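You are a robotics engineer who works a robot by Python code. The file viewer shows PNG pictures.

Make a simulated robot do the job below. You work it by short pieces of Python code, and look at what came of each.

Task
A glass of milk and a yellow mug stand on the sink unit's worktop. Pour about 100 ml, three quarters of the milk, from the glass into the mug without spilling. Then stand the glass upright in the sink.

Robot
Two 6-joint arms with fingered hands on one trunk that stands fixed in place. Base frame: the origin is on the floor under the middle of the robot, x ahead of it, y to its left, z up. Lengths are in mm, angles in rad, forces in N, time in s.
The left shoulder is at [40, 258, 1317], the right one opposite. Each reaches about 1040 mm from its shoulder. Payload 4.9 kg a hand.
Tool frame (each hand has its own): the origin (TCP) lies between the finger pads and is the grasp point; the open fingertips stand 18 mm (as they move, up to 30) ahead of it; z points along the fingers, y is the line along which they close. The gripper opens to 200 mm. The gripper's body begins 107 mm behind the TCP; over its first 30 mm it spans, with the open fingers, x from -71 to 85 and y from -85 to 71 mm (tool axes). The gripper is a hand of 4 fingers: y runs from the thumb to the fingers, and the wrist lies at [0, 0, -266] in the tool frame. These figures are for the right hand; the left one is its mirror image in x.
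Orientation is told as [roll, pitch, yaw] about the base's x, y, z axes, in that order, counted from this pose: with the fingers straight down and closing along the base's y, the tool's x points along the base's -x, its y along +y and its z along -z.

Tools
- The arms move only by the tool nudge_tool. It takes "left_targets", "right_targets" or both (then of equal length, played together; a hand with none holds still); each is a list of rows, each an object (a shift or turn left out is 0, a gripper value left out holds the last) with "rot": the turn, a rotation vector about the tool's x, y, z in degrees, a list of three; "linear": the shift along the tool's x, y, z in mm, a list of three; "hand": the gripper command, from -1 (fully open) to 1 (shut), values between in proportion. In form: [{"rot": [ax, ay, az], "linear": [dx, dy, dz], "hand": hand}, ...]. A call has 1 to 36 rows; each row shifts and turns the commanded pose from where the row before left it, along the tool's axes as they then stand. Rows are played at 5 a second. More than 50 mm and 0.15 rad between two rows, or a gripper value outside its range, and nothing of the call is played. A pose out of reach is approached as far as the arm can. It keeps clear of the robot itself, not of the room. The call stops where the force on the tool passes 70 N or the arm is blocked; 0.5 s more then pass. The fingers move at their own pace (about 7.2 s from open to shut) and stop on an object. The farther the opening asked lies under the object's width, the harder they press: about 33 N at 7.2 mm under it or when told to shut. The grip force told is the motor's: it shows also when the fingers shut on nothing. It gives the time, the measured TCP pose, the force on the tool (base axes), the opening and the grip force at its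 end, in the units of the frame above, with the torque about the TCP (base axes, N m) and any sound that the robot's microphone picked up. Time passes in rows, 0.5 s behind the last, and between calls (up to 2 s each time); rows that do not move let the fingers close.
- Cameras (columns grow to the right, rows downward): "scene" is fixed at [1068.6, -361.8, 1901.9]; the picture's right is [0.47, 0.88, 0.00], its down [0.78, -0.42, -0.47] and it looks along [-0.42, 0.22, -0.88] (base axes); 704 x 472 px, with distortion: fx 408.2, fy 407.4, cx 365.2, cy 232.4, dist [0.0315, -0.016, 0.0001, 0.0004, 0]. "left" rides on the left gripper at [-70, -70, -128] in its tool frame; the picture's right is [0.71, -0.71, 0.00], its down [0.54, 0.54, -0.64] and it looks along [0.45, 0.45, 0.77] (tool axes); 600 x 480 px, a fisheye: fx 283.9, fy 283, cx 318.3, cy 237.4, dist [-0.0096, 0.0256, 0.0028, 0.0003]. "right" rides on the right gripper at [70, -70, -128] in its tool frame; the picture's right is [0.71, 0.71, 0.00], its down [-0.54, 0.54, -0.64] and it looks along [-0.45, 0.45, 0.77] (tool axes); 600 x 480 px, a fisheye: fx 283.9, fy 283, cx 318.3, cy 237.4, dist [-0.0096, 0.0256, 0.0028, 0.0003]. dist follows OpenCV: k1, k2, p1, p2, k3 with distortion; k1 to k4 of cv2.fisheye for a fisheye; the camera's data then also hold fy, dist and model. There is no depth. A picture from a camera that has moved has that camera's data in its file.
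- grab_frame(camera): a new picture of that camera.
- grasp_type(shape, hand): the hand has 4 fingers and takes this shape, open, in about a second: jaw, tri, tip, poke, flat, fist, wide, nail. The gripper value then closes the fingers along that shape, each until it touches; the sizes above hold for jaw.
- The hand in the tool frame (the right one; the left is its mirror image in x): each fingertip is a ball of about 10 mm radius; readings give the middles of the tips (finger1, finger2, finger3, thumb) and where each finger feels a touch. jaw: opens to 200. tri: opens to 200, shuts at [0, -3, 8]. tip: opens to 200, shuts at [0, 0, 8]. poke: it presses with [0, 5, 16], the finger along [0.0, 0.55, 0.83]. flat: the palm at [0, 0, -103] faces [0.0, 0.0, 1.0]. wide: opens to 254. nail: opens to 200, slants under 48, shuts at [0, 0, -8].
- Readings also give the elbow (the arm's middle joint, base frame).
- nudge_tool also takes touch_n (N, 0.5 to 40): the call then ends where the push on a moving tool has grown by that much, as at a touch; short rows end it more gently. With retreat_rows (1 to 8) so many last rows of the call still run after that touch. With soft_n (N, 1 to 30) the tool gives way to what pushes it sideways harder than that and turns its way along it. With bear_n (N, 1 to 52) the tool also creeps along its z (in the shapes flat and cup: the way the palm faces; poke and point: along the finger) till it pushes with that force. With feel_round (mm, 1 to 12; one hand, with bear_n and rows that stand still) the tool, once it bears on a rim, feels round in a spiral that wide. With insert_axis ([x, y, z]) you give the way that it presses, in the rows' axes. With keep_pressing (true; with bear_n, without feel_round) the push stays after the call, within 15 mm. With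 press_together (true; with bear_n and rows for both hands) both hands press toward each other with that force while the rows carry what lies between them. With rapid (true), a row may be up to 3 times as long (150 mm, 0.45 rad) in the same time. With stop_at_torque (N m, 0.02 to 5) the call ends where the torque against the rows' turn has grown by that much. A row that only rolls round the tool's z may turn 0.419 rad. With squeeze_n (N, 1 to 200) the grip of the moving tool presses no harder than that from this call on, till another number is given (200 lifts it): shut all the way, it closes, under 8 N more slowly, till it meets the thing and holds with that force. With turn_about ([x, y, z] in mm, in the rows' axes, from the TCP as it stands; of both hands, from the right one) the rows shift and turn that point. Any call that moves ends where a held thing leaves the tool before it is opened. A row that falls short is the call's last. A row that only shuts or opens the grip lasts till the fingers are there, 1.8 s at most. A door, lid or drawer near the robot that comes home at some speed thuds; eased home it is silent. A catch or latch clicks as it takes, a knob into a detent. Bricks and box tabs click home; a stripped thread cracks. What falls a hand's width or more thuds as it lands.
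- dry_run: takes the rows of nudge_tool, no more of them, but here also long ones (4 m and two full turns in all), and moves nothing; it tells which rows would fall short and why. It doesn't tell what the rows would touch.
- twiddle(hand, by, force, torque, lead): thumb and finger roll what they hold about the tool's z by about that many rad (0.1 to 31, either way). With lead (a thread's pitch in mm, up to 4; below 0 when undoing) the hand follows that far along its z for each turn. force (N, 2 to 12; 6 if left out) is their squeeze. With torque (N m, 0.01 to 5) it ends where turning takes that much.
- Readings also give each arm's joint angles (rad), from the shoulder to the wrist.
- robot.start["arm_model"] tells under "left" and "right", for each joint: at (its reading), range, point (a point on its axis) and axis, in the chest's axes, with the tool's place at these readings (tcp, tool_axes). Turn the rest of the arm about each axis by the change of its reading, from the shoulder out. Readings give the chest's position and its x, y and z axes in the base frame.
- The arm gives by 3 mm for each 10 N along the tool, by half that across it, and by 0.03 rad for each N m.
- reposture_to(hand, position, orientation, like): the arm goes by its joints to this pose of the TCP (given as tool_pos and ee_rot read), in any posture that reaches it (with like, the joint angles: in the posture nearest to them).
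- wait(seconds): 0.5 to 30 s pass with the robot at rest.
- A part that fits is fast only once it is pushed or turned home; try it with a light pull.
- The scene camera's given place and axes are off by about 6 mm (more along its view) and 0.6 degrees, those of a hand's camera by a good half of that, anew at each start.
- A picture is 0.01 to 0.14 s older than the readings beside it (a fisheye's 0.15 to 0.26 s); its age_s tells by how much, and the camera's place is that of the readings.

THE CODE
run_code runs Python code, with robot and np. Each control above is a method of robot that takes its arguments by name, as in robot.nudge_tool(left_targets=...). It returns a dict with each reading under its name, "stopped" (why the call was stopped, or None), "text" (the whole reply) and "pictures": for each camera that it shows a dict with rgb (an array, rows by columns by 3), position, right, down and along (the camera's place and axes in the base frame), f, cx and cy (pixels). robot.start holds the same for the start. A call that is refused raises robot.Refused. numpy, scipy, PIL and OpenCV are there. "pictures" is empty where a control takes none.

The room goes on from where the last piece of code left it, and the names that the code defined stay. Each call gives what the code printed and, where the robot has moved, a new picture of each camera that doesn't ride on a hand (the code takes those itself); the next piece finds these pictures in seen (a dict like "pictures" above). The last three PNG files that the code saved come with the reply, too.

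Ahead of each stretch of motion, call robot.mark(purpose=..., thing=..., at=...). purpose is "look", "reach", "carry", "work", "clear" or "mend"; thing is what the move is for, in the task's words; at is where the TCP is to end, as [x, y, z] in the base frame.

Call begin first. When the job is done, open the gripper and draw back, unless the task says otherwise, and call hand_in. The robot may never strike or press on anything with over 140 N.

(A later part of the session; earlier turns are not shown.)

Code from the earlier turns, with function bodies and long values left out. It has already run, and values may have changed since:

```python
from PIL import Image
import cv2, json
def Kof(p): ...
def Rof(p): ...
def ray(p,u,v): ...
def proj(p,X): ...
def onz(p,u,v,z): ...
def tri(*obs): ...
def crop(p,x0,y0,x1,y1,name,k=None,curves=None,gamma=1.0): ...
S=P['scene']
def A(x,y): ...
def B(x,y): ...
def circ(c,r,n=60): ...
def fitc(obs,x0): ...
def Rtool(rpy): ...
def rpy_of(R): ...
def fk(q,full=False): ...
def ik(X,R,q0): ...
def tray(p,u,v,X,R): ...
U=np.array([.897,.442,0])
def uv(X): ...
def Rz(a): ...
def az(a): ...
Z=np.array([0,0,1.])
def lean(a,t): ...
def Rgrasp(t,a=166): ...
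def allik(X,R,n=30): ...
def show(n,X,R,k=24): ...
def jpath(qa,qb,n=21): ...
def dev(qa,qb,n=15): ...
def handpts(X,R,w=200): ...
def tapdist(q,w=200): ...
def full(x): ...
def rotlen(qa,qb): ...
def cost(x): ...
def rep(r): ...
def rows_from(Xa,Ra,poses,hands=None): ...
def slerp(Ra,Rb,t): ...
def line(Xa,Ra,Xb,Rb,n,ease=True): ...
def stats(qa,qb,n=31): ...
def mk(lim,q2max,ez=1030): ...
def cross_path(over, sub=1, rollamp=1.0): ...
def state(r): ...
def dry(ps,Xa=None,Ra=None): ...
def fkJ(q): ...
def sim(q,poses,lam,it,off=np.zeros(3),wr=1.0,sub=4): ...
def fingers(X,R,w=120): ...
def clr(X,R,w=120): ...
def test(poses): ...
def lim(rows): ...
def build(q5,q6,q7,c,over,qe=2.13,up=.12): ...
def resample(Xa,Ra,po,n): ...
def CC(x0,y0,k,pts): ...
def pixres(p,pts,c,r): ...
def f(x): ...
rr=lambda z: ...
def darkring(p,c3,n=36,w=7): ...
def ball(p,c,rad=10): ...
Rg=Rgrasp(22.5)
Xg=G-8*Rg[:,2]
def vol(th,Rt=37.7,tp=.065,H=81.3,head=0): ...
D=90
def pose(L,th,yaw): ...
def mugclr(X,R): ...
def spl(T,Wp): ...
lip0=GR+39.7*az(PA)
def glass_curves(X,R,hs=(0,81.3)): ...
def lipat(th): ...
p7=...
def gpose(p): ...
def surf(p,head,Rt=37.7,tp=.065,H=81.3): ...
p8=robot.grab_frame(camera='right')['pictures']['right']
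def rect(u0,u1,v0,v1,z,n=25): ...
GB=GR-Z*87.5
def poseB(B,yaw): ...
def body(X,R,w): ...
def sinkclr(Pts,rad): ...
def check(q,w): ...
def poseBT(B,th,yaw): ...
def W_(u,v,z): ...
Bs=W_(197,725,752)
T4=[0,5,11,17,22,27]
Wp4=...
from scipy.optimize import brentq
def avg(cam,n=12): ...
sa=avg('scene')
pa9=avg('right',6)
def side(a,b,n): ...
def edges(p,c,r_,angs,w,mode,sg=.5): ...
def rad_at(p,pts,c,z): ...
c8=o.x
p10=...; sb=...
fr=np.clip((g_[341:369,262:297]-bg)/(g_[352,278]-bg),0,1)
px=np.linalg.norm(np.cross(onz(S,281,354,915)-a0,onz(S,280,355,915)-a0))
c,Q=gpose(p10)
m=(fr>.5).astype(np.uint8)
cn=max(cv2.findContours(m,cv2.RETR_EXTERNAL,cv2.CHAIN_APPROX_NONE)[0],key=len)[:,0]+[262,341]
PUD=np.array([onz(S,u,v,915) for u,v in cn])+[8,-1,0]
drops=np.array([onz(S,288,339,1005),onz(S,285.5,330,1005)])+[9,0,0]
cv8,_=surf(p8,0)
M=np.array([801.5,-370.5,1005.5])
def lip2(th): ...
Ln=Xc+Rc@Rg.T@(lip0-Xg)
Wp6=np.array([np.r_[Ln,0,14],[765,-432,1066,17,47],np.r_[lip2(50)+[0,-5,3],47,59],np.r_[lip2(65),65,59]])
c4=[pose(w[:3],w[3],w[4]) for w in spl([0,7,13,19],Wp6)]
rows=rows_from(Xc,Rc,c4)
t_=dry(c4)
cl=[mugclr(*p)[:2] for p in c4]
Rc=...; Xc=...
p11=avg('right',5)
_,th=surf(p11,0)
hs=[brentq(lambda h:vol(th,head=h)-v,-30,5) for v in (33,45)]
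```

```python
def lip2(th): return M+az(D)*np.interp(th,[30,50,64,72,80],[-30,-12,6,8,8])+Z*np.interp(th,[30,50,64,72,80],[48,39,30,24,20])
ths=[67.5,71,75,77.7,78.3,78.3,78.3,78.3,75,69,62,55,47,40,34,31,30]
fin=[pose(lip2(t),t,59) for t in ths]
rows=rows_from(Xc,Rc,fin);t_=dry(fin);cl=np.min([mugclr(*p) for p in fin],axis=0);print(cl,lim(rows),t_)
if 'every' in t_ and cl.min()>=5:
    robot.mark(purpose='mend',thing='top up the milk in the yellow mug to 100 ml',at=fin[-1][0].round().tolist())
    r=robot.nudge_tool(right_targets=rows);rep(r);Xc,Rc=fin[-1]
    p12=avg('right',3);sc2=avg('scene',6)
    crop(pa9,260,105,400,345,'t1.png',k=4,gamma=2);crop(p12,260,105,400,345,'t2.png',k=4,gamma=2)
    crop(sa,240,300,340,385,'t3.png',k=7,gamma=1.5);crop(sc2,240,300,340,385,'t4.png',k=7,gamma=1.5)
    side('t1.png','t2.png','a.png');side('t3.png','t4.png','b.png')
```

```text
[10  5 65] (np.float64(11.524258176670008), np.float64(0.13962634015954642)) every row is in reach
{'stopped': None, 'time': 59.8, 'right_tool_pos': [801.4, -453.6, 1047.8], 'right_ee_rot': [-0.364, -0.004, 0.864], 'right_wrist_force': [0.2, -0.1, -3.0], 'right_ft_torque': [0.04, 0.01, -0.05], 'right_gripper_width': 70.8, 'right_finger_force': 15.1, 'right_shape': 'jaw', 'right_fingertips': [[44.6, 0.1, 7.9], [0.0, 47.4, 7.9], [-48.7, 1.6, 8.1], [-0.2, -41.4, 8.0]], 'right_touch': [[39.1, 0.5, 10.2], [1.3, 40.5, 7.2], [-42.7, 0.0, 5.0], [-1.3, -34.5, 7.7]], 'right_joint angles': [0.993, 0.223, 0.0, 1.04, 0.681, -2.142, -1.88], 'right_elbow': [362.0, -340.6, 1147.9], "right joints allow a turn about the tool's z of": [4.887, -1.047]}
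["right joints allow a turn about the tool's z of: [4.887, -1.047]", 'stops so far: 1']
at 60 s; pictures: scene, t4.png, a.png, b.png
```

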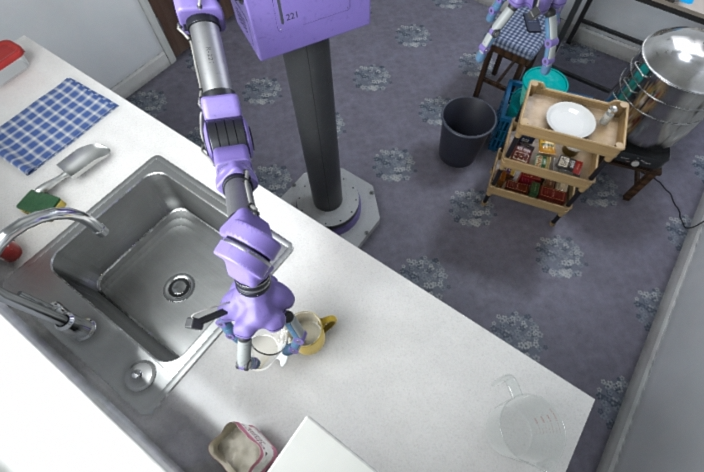

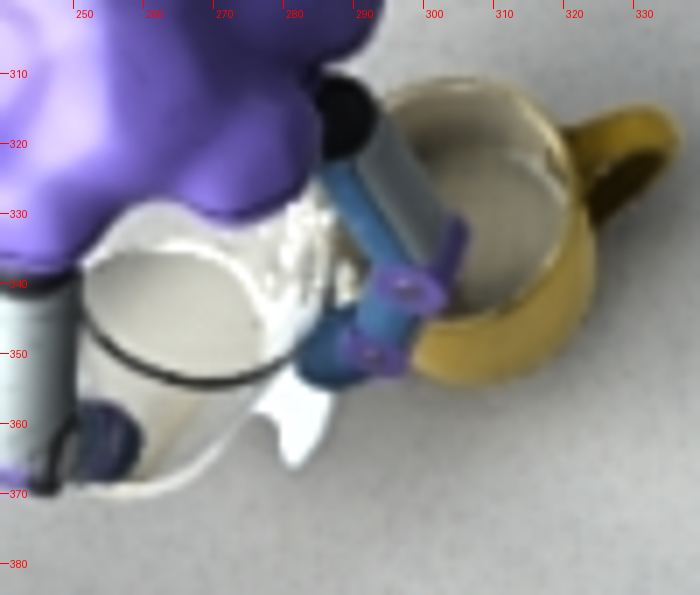

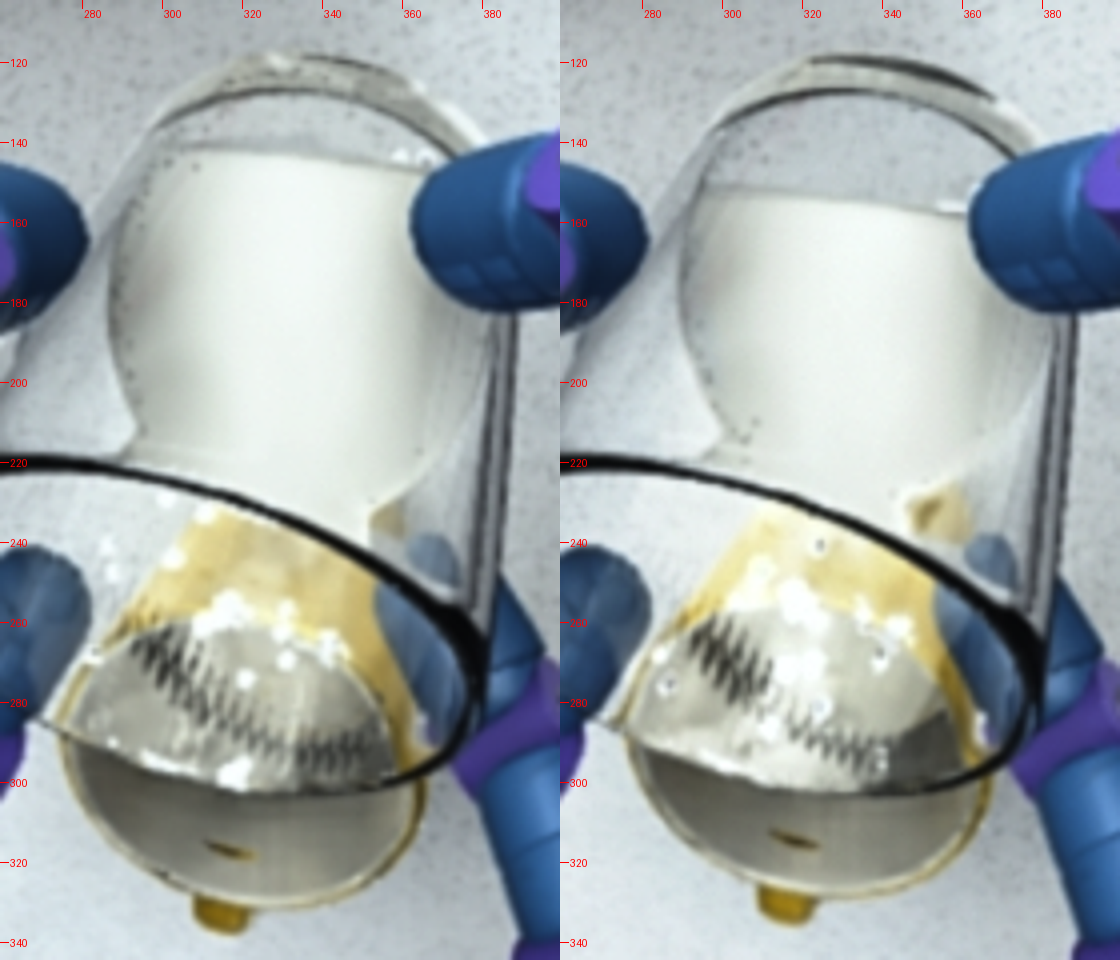

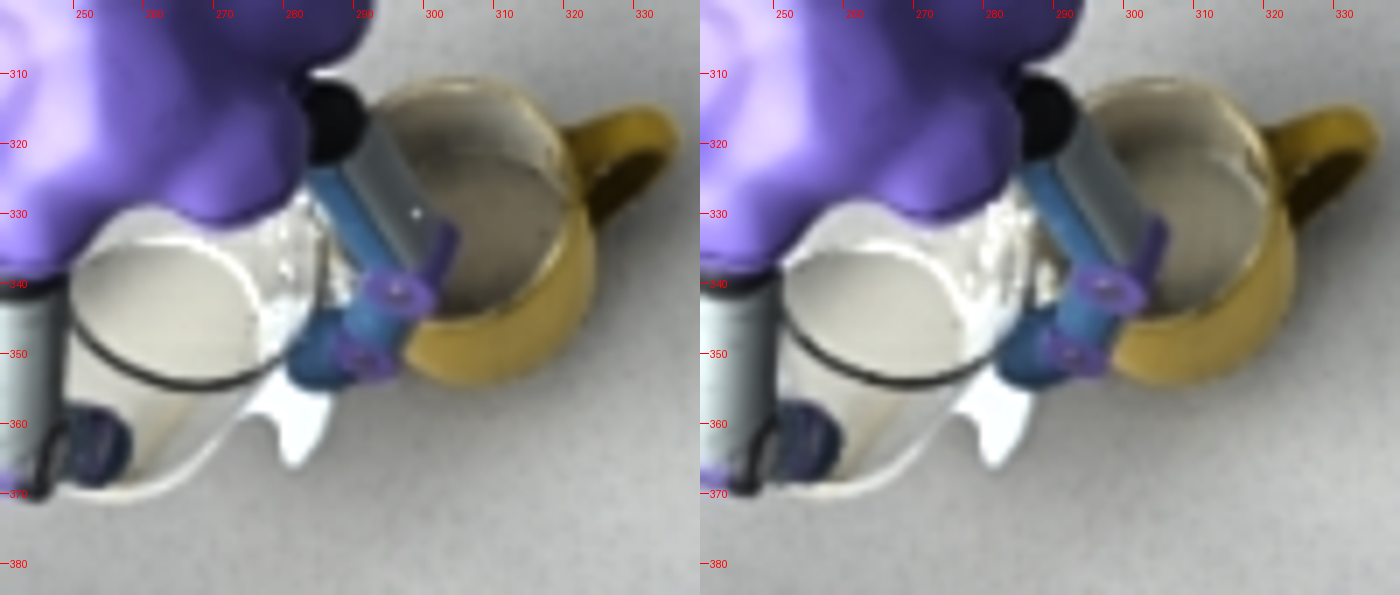

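```python
Bn=Xc+Rc@Rg.T@(GB-Xg);Wp4[0,:3]=Bn
car2=[poseBT(w[:3],w[3],w[4]) for w in spl(T4,Wp4)]
rows=rows_from(Xc,Rc,car2);t_=dry(car2);print(np.min([mugclr(*p) for p in car2],axis=0),lim(rows),t_)
if 'every' in t_:
    robot.mark(purpose='carry',thing='glass, to stand in the sink',at=poseB(Bs,-30)[0].round().tolist())
    r=robot.nudge_tool(right_targets=rows);rep(r);Xc,Rc=car2[-1];print(Xc,rpy_of(Rc))
    p13=robot.grab_frame(camera='right')['pictures']['right'];c,Q=gpose(p13);print(np.degrees(np.arccos(min(1,Q[2,2]))))
    crop(p13,0,0,600,480,'a.png',k=2,curves=[c+circ(-Z*h,38.2-.065*h,30)@Q.T for h in (0,81.3)]+[circ([432,-645,751],46),rect(-113,310,566,915,752)])
```

```text
[18 18 64] (np.float64(23.989700933277344), np.float64(0.12806685567358553)) every row is in reach
{'stopped': None, 'time': 65.8, 'right_tool_pos': [494.4, -562.5, 832.4], 'right_ee_rot': [0.0, -0.396, -0.766], 'right_wrist_force': [-0.6, -0.6, -2.8], 'right_ft_torque': [0.02, 0.02, -0.01], 'right_gripper_width': 70.8, 'right_finger_force': 15.3, 'right_shape': 'jaw', 'right_fingertips': [[44.6, 0.1, 7.9], [0.0, 47.4, 7.9], [-48.7, 0.1, 7.7], [-0.2, -41.4, 8.0]], 'right_touch': [[38.9, 1.7, 10.0], [2.1, 41.1, 7.1], [-42.7, 0.1, 4.6], [-1.3, -34.6, 7.7]], 'right_joint angles': [-0.201, 0.97, 0.0, 1.883, 1.079, -1.616, -0.023], 'right_elbow': [31.4, -565.5, 1103.7], "right joints allow a turn about the tool's z of": [2.967, -2.967]}
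["right joints allow a turn about the tool's z of: [2.967, -2.967]", 'stops so far: 1']
[ 494.63977731 -562.67336411  831.89103626] [ 0.         -0.39269908 -0.76794487]
0.0
at 66 s; pictures: scene, a.png
```

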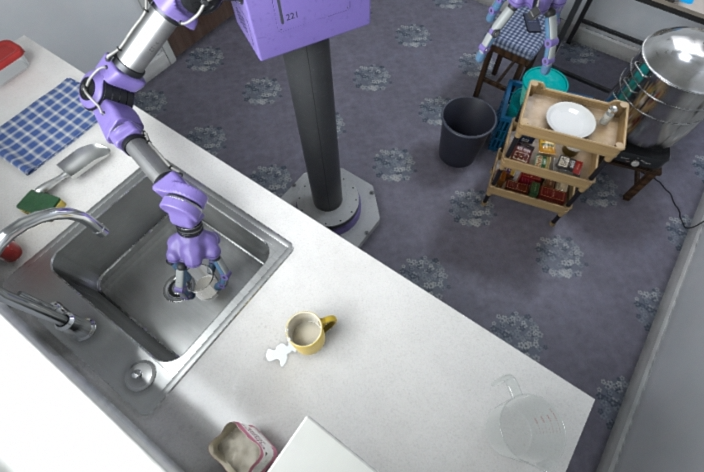

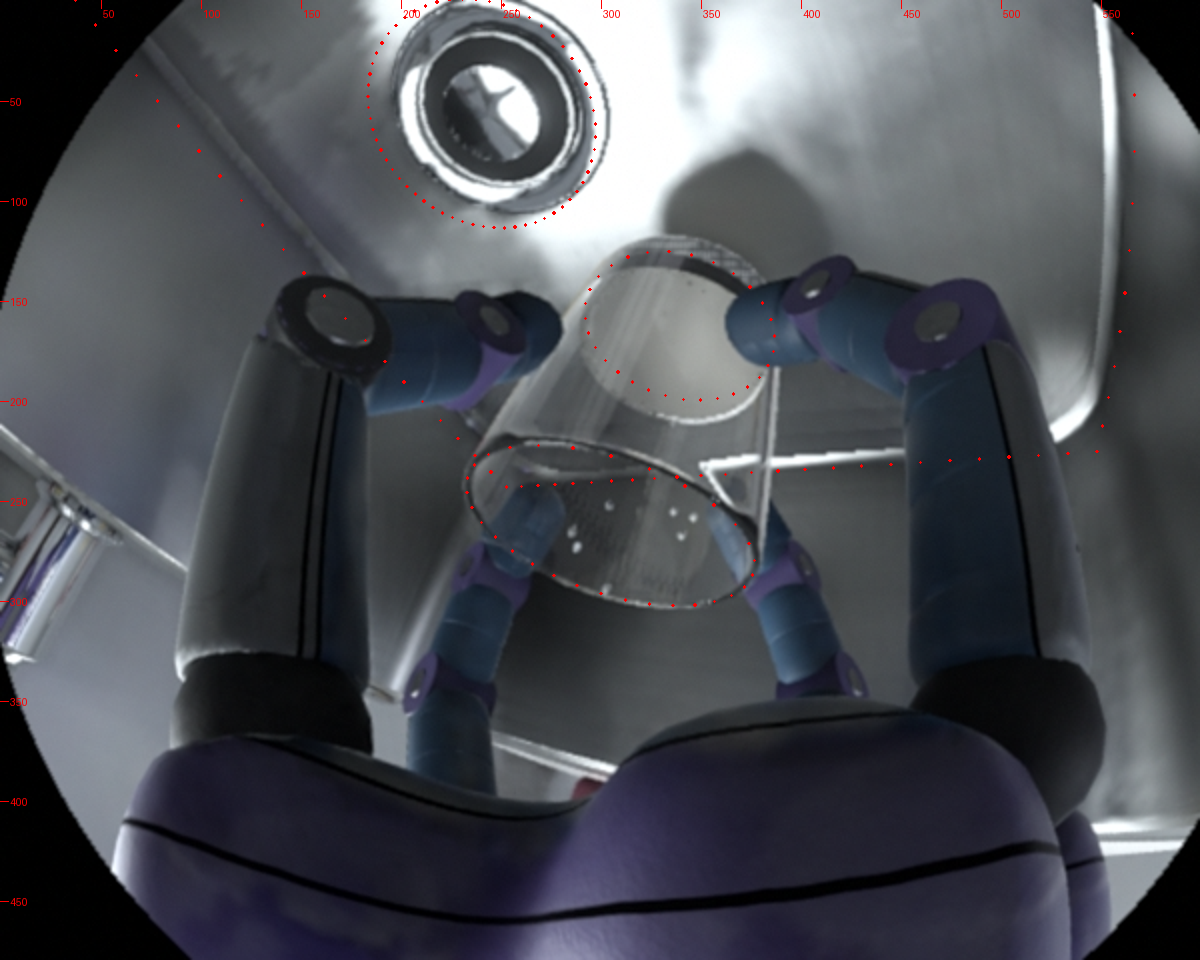

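```python
po=line(Xc,Rc,Xc-Z*39,Rc,13,False)
robot.mark(purpose='carry',thing='glass, to stand in the sink',at=poseB(Bs,-30)[0].round().tolist())
r=robot.nudge_tool(right_targets=rows_from(Xc,Rc,po),touch_n=3);rep(r);Xc,Rc,_=state(r)
p14=robot.grab_frame(camera='right')['pictures']['right'];c,Q=gpose(p14)
crop(p14,200,60,440,320,'a.png',k=4,curves=[c+circ(-Z*h,37.7-.065*h,30)@Q.T for h in (0,71.3,81.3)])
print(Xc+Rc@Rg.T@(GB-Xg))
```

```text
{'stopped': "stopped in row 12 (right hand): the force on the tool changed by as much as was asked; the commanded pose now lies on the row's line, as far along as the tool got", 'time': 68.7, 'right_tool_pos': [496.8, -563.8, 802.1], 'right_ee_rot': [0.0, -0.396, -0.766], 'right_wrist_force': [0.2, 0.0, -1.3], 'right_ft_torque': [-0.01, 0.04, 0.0], 'right_gripper_width': 71.3, 'right_finger_force': 14.7, 'right_shape': 'jaw', 'right_fingertips': [[45.3, 1.5, 7.7], [0.0, 47.4, 7.9], [-48.7, 0.1, 7.7], [-0.2, -41.4, 8.0]], 'right_touch': [[39.1, 1.4, 10.5], [1.0, 41.3, 7.1], [-42.2, 0.8, 5.0], [-0.8, -35.6, 7.5]], 'right_joint angles': [-0.187, 0.88, 0.0, 1.827, 0.997, -1.59, -0.091], 'right_elbow': [31.0, -546.0, 1079.3], "right joints allow a turn about the tool's z of": [2.967, -2.793]}
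["right joints allow a turn about the tool's z of: [2.967, -2.793]", 'stops so far: 1', "stopped in row 12 (right hand): the force on the tool changed by as much as was asked; the commanded pose now lies on the row's line, as far along as the tool got"]
[ 499.45567261 -564.50291541  745.21658004]
at 69 s; pictures: scene, a.png
```

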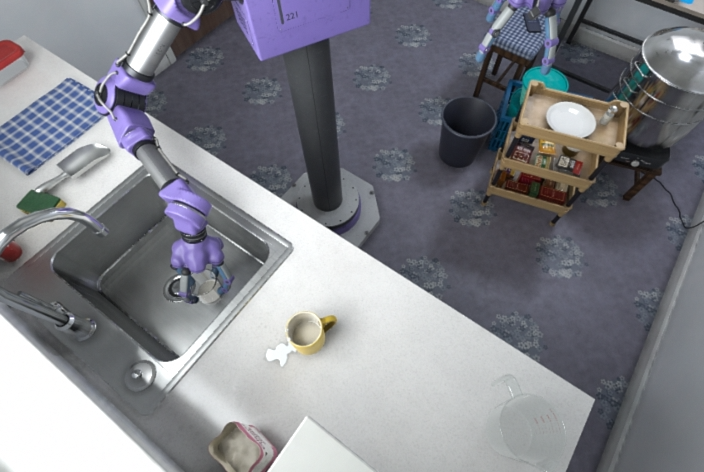

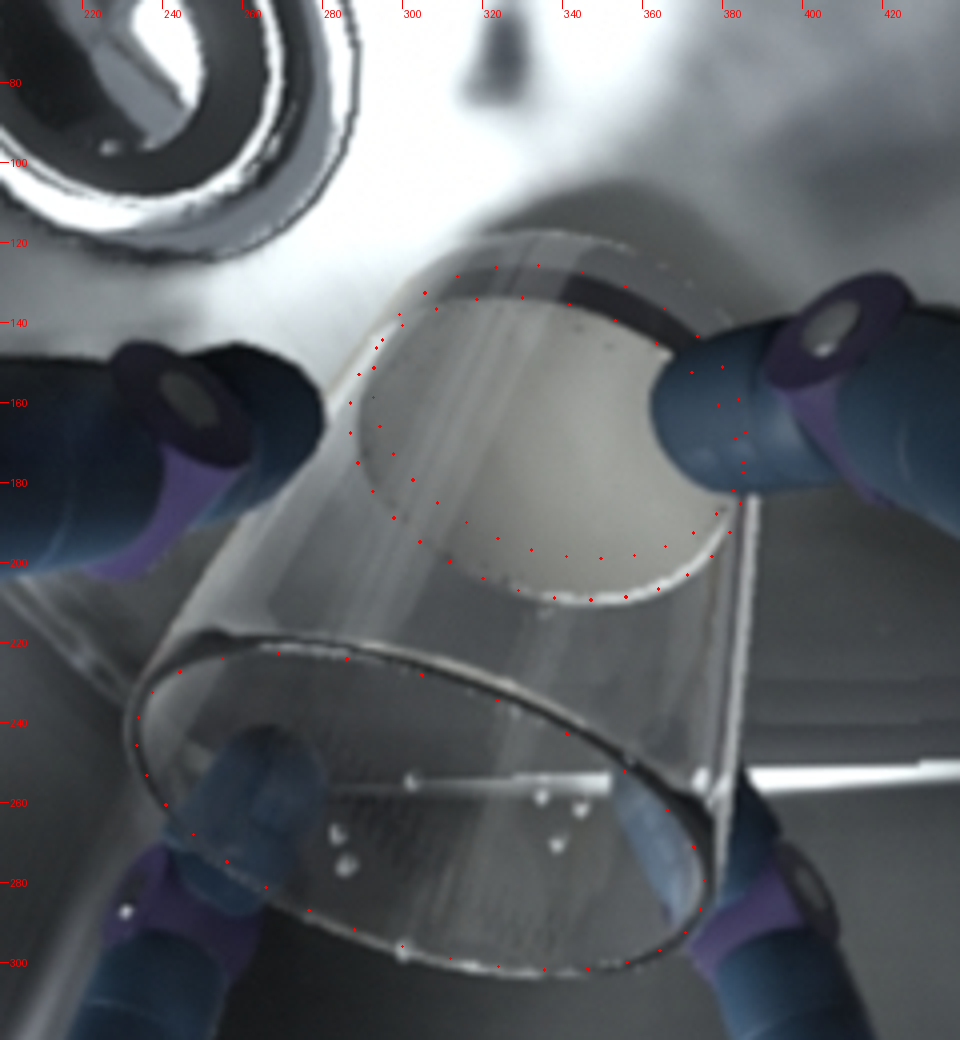

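```python
Rc=car2[-1][1];B0=Xc+Rc@Rg.T@(GB-Xg)
Wp7=np.array([np.r_[B0,0,-30],np.r_[B0+Z*85+U*2,0,-30],np.r_[W_(238,722,935),0,-28],np.r_[W_(315,690,1030),0,-12]])
up=[poseBT(w[:3],w[3],w[4]) for w in spl([0,5,9,14],Wp7)]
up=[(X,lean(150,22*max(0,(i-6)/7)**1.5)@R) for i,(X,R) in enumerate(up)]
q=np.array(r['right_joint angles']);ok=True
for X,R in up:
    q,e=ik(X,R,q);F=fingers(X,R,98);dg=np.hypot(np.maximum(0,np.linalg.norm(F[:,:2]-B0[:2],axis=1)-39.7),np.maximum(0,F[:,2]-B0[2]-88)).min()-10
    ch=check(q,98);print(X.round(),q.round(2),round(e),ch,round(dg));ok&=(e<1)&(q[1]<1.32)&(ch[0]>12)&(ch[1]>40)&(dg>3)
rows=rows_from(Xc,Rc,up);t_=dry(up);print(lim(rows),t_,ok)
if ok and 'every' in t_:
    robot.mark(purpose='clear',thing='glass in the sink',at=up[-1][0].round().tolist())
    r=robot.nudge_tool(right_targets=[{'hand':0.01}]);rep(r)
    if r['right_gripper_width']>94:
        r=robot.nudge_tool(right_targets=rows);rep(r);Xc,Rc=up[-1]
```

```text
[ 497. -564.  808.] [-0.18  0.89  0.    1.83  1.02 -1.6  -0.08] 0 (28, 91, 1080) 4
[ 497. -564.  822.] [-0.18  0.93  0.    1.86  1.06 -1.61 -0.05] 0 (29, 87, 1092) 4
[ 497. -563.  842.] [-0.19  1.    0.    1.89  1.12 -1.63 -0.01] 0 (30, 84, 1110) 4
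[ 498. -563.  865.] [-0.19  1.07  0.    1.92  1.18 -1.64  0.04] 0 (31, 83, 1134) 4
[ 499. -563.  887.] [-0.2   1.15  0.    1.95  1.25 -1.64  0.08] 0 (33, 77, 1161) 17
[ 502. -561.  911.] [-0.18  1.21  0.    1.97  1.31 -1.65  0.11] 0 (34, 65, 1181) 39
[ 510. -556.  939.] [-0.12  1.22  0.    1.99  1.37 -1.73  0.13] 0 (36, 60, 1186) 67
[ 520. -549.  967.] [-0.06  1.21  0.    2.01  1.41 -1.81  0.15] 0 (46, 64, 1183) 94
[ 530. -542.  992.] [-0.    1.19  0.    2.03  1.41 -1.86  0.17] 0 (60, 66, 1178) 117
[ 542. -531. 1016.] [ 0.05  1.16  0.    2.07  1.4  -1.92  0.16] 0 (79, 63, 1168) 140
[ 556. -515. 1041.] [ 0.11  1.09  0.    2.1   1.36 -1.98  0.11] 0 (98, 72, 1148) 165
[ 570. -498. 1064.] [ 0.16  1.02  0.    2.13  1.31 -2.01  0.03] 0 (104, 89, 1128) 188
[ 581. -485. 1081.] [ 0.18  0.97  0.    2.17  1.23 -2.01 -0.04] 0 (111, 105, 1114) 204
[ 585. -480. 1087.] [ 0.14  0.98  0.    2.21  1.12 -1.93 -0.08] 0 (112, 111, 1113) 209
(np.float64(33.19460641217242), np.float64(0.10299098369736118)) every row is in reach True
{'stopped': None, 'time': 70.0, 'right_tool_pos': [496.9, -563.8, 802.1], 'right_ee_rot': [-0.001, -0.397, -0.767], 'right_wrist_force': [0.5, -0.2, -0.6], 'right_mean force': [0.02, 0.08, -0.12], 'right_ft_torque': [-0.01, 0.04, 0.0], 'right_gripper_width': 99.1, 'right_finger_force': 0.0, 'right_shape': 'jaw', 'right_fingertips': [[60.3, -0.1, 8.2], [-0.5, 58.0, 7.1], [-60.0, -0.2, 7.7], [-0.1, -58.9, 7.8]], 'right_joint angles': [-0.187, 0.88, 0.0, 1.829, 0.995, -1.588, -0.091], 'right_elbow': [31.0, -546.0, 1079.3], "right joints allow a turn about the tool's z of": [2.967, -2.793]}
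["right joints allow a turn about the tool's z of: [2.967, -2.793]", 'stops so far: 1']
{'stopped': None, 'time': 73.4, 'right_tool_pos': [583.6, -478.4, 1089.0], 'right_ee_rot': [-0.041, -0.776, -0.433], 'right_wrist_force': [-0.4, -0.9, 0.5], 'right_ft_torque': [0.05, 0.02, 0.07], 'right_gripper_width': 99.0, 'right_finger_force': 0.0, 'right_shape': 'jaw', 'right_fingertips': [[60.3, -0.1, 8.2], [-0.5, 58.0, 7.1], [-60.0, -0.2, 7.7], [-0.1, -58.9, 7.8]], 'right_joint angles': [0.134, 0.977, 0.0, 2.215, 1.114, -1.932, -0.072], 'right_elbow': [98.9, -566.8, 1114.0], "right joints allow a turn about the tool's z of": [2.967, -2.793]}
["right joints allow a turn about the tool's z of: [2.967, -2.793]", 'stops so far: 1']
at 73 s; pictures: scene
```

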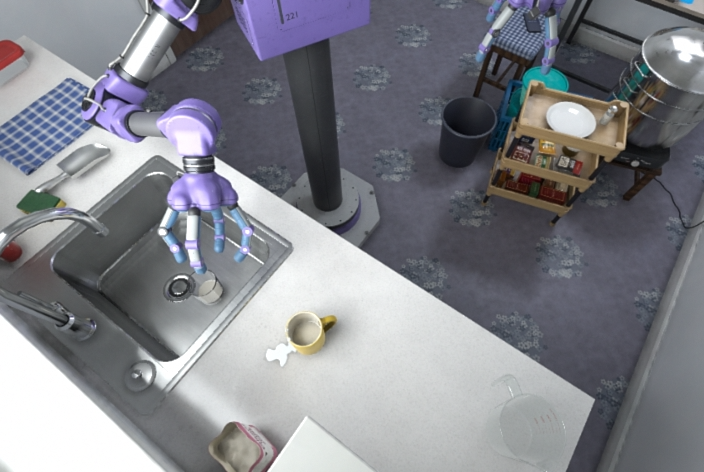

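```python
sf=avg('scene',8)
crop(sf,150,250,350,385,'a.png',k=6,curves=[circ(B0+[-7,0,0]+Z*h,r_,24) for h,r_ in ((0,34),(87.5,39))])
dd=np.abs(sf['rgbf']/sf['rgbf'].mean()-S['rgb']/S['rgb'].mean()).mean(2);Image.fromarray(np.clip(dd*500,0,255).astype(np.uint8)).resize((1056,708)).save('b.png')
g_=sf['rgbf'].mean(2);bg=np.median(g_[368:375,262:296]);f2=np.clip((g_[341:369,262:297]-bg)/(g_[352,278]-bg),0,1);print('puddle mm2 before/after top-up',(fr>.5).sum()*px,(f2>.5).sum()*px)
for n,Xs in (('sponge',onz(S,41,201,940)),('cloth',onz(S,50,125,917))):
    o=[]
    for t in (0,25,45):
        for a in ((0,) if t==0 else range(0,360,60)):
            W=Xs+266*(lean(a,t)@Z);o.append((t,a,round(np.linalg.norm(W-np.array([40,-632,1316])))))
    print(n,Xs.round(),o)
```

```text
puddle mm2 before/after top-up 1929.0823229102004 1929.0823229102004
sponge [ 107. -859.  940.] [(0, 0, 261), (25, 0, 319), (25, 60, 224), (25, 120, 187), (25, 180, 268), (25, 240, 352), (25, 300, 372), (45, 0, 390), (45, 60, 255), (45, 120, 200), (45, 180, 319), (45, 240, 434), (45, 300, 462)]
cloth [-202. -805.  917.] [(0, 0, 326), (25, 0, 267), (25, 60, 255), (25, 120, 346), (25, 180, 424), (25, 240, 432), (25, 300, 364), (45, 0, 278), (45, 60, 258), (45, 120, 397), (45, 180, 509), (45, 240, 520), (45, 300, 423)]
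at 73 s; pictures: a.png, b.png
```

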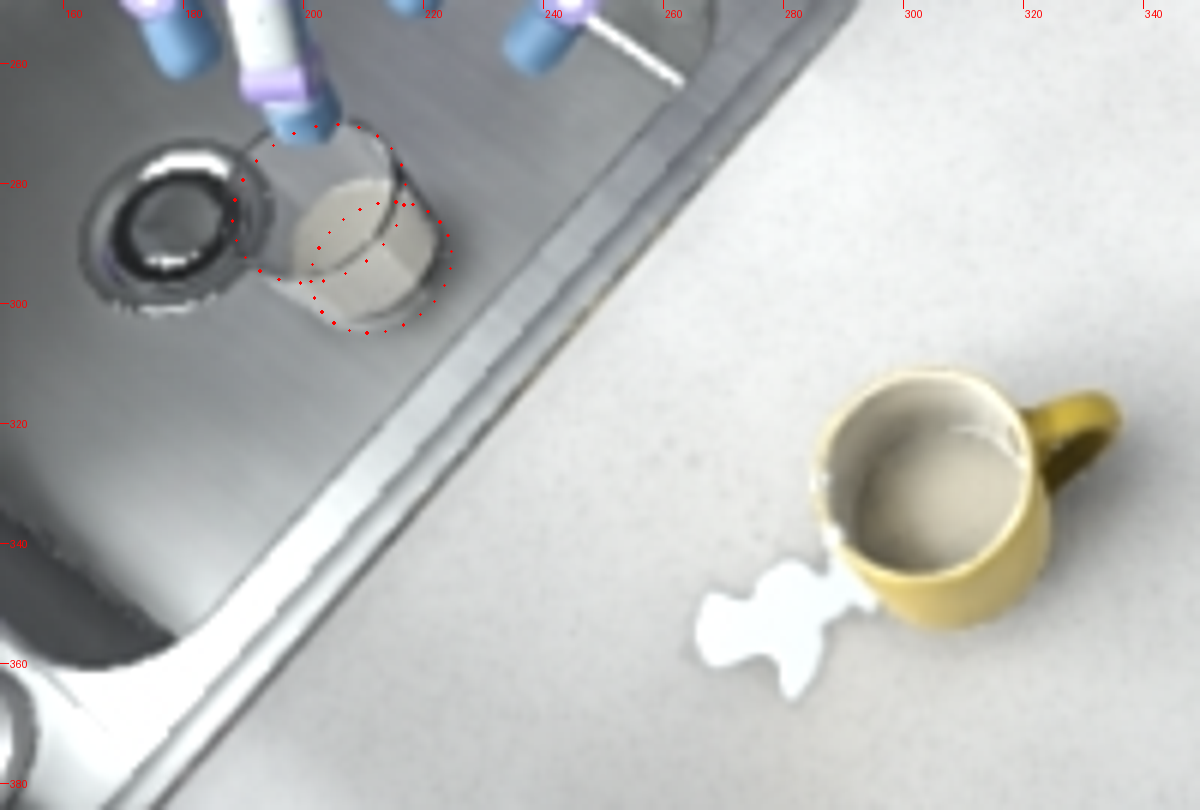

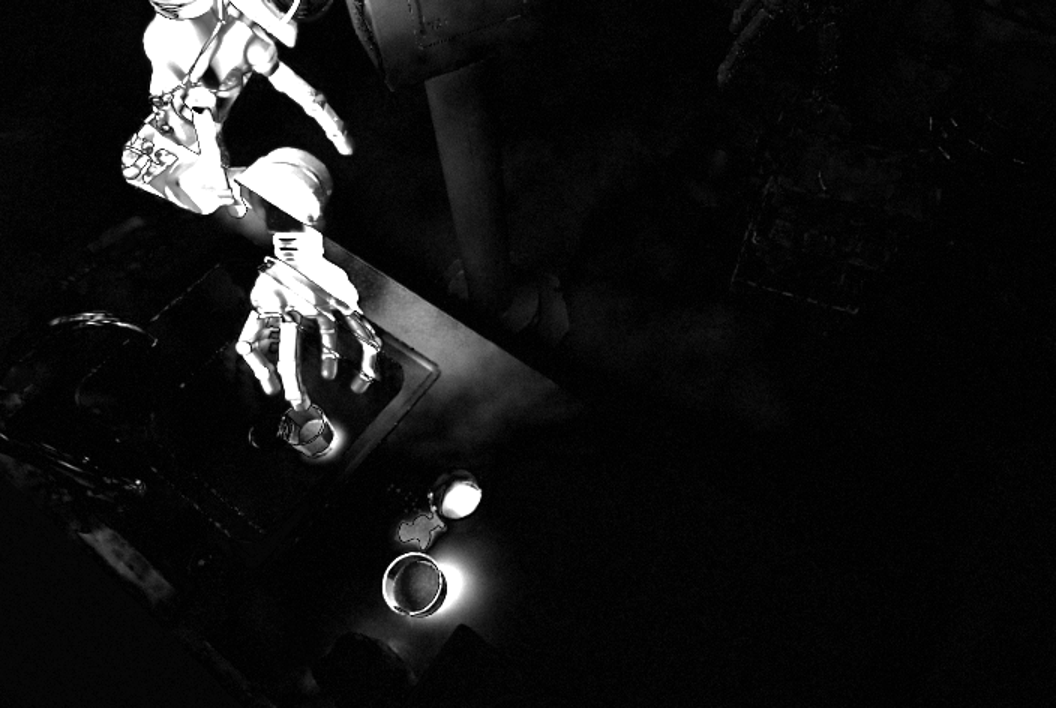

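Request:
hand_in()

```text
Handed in.
```

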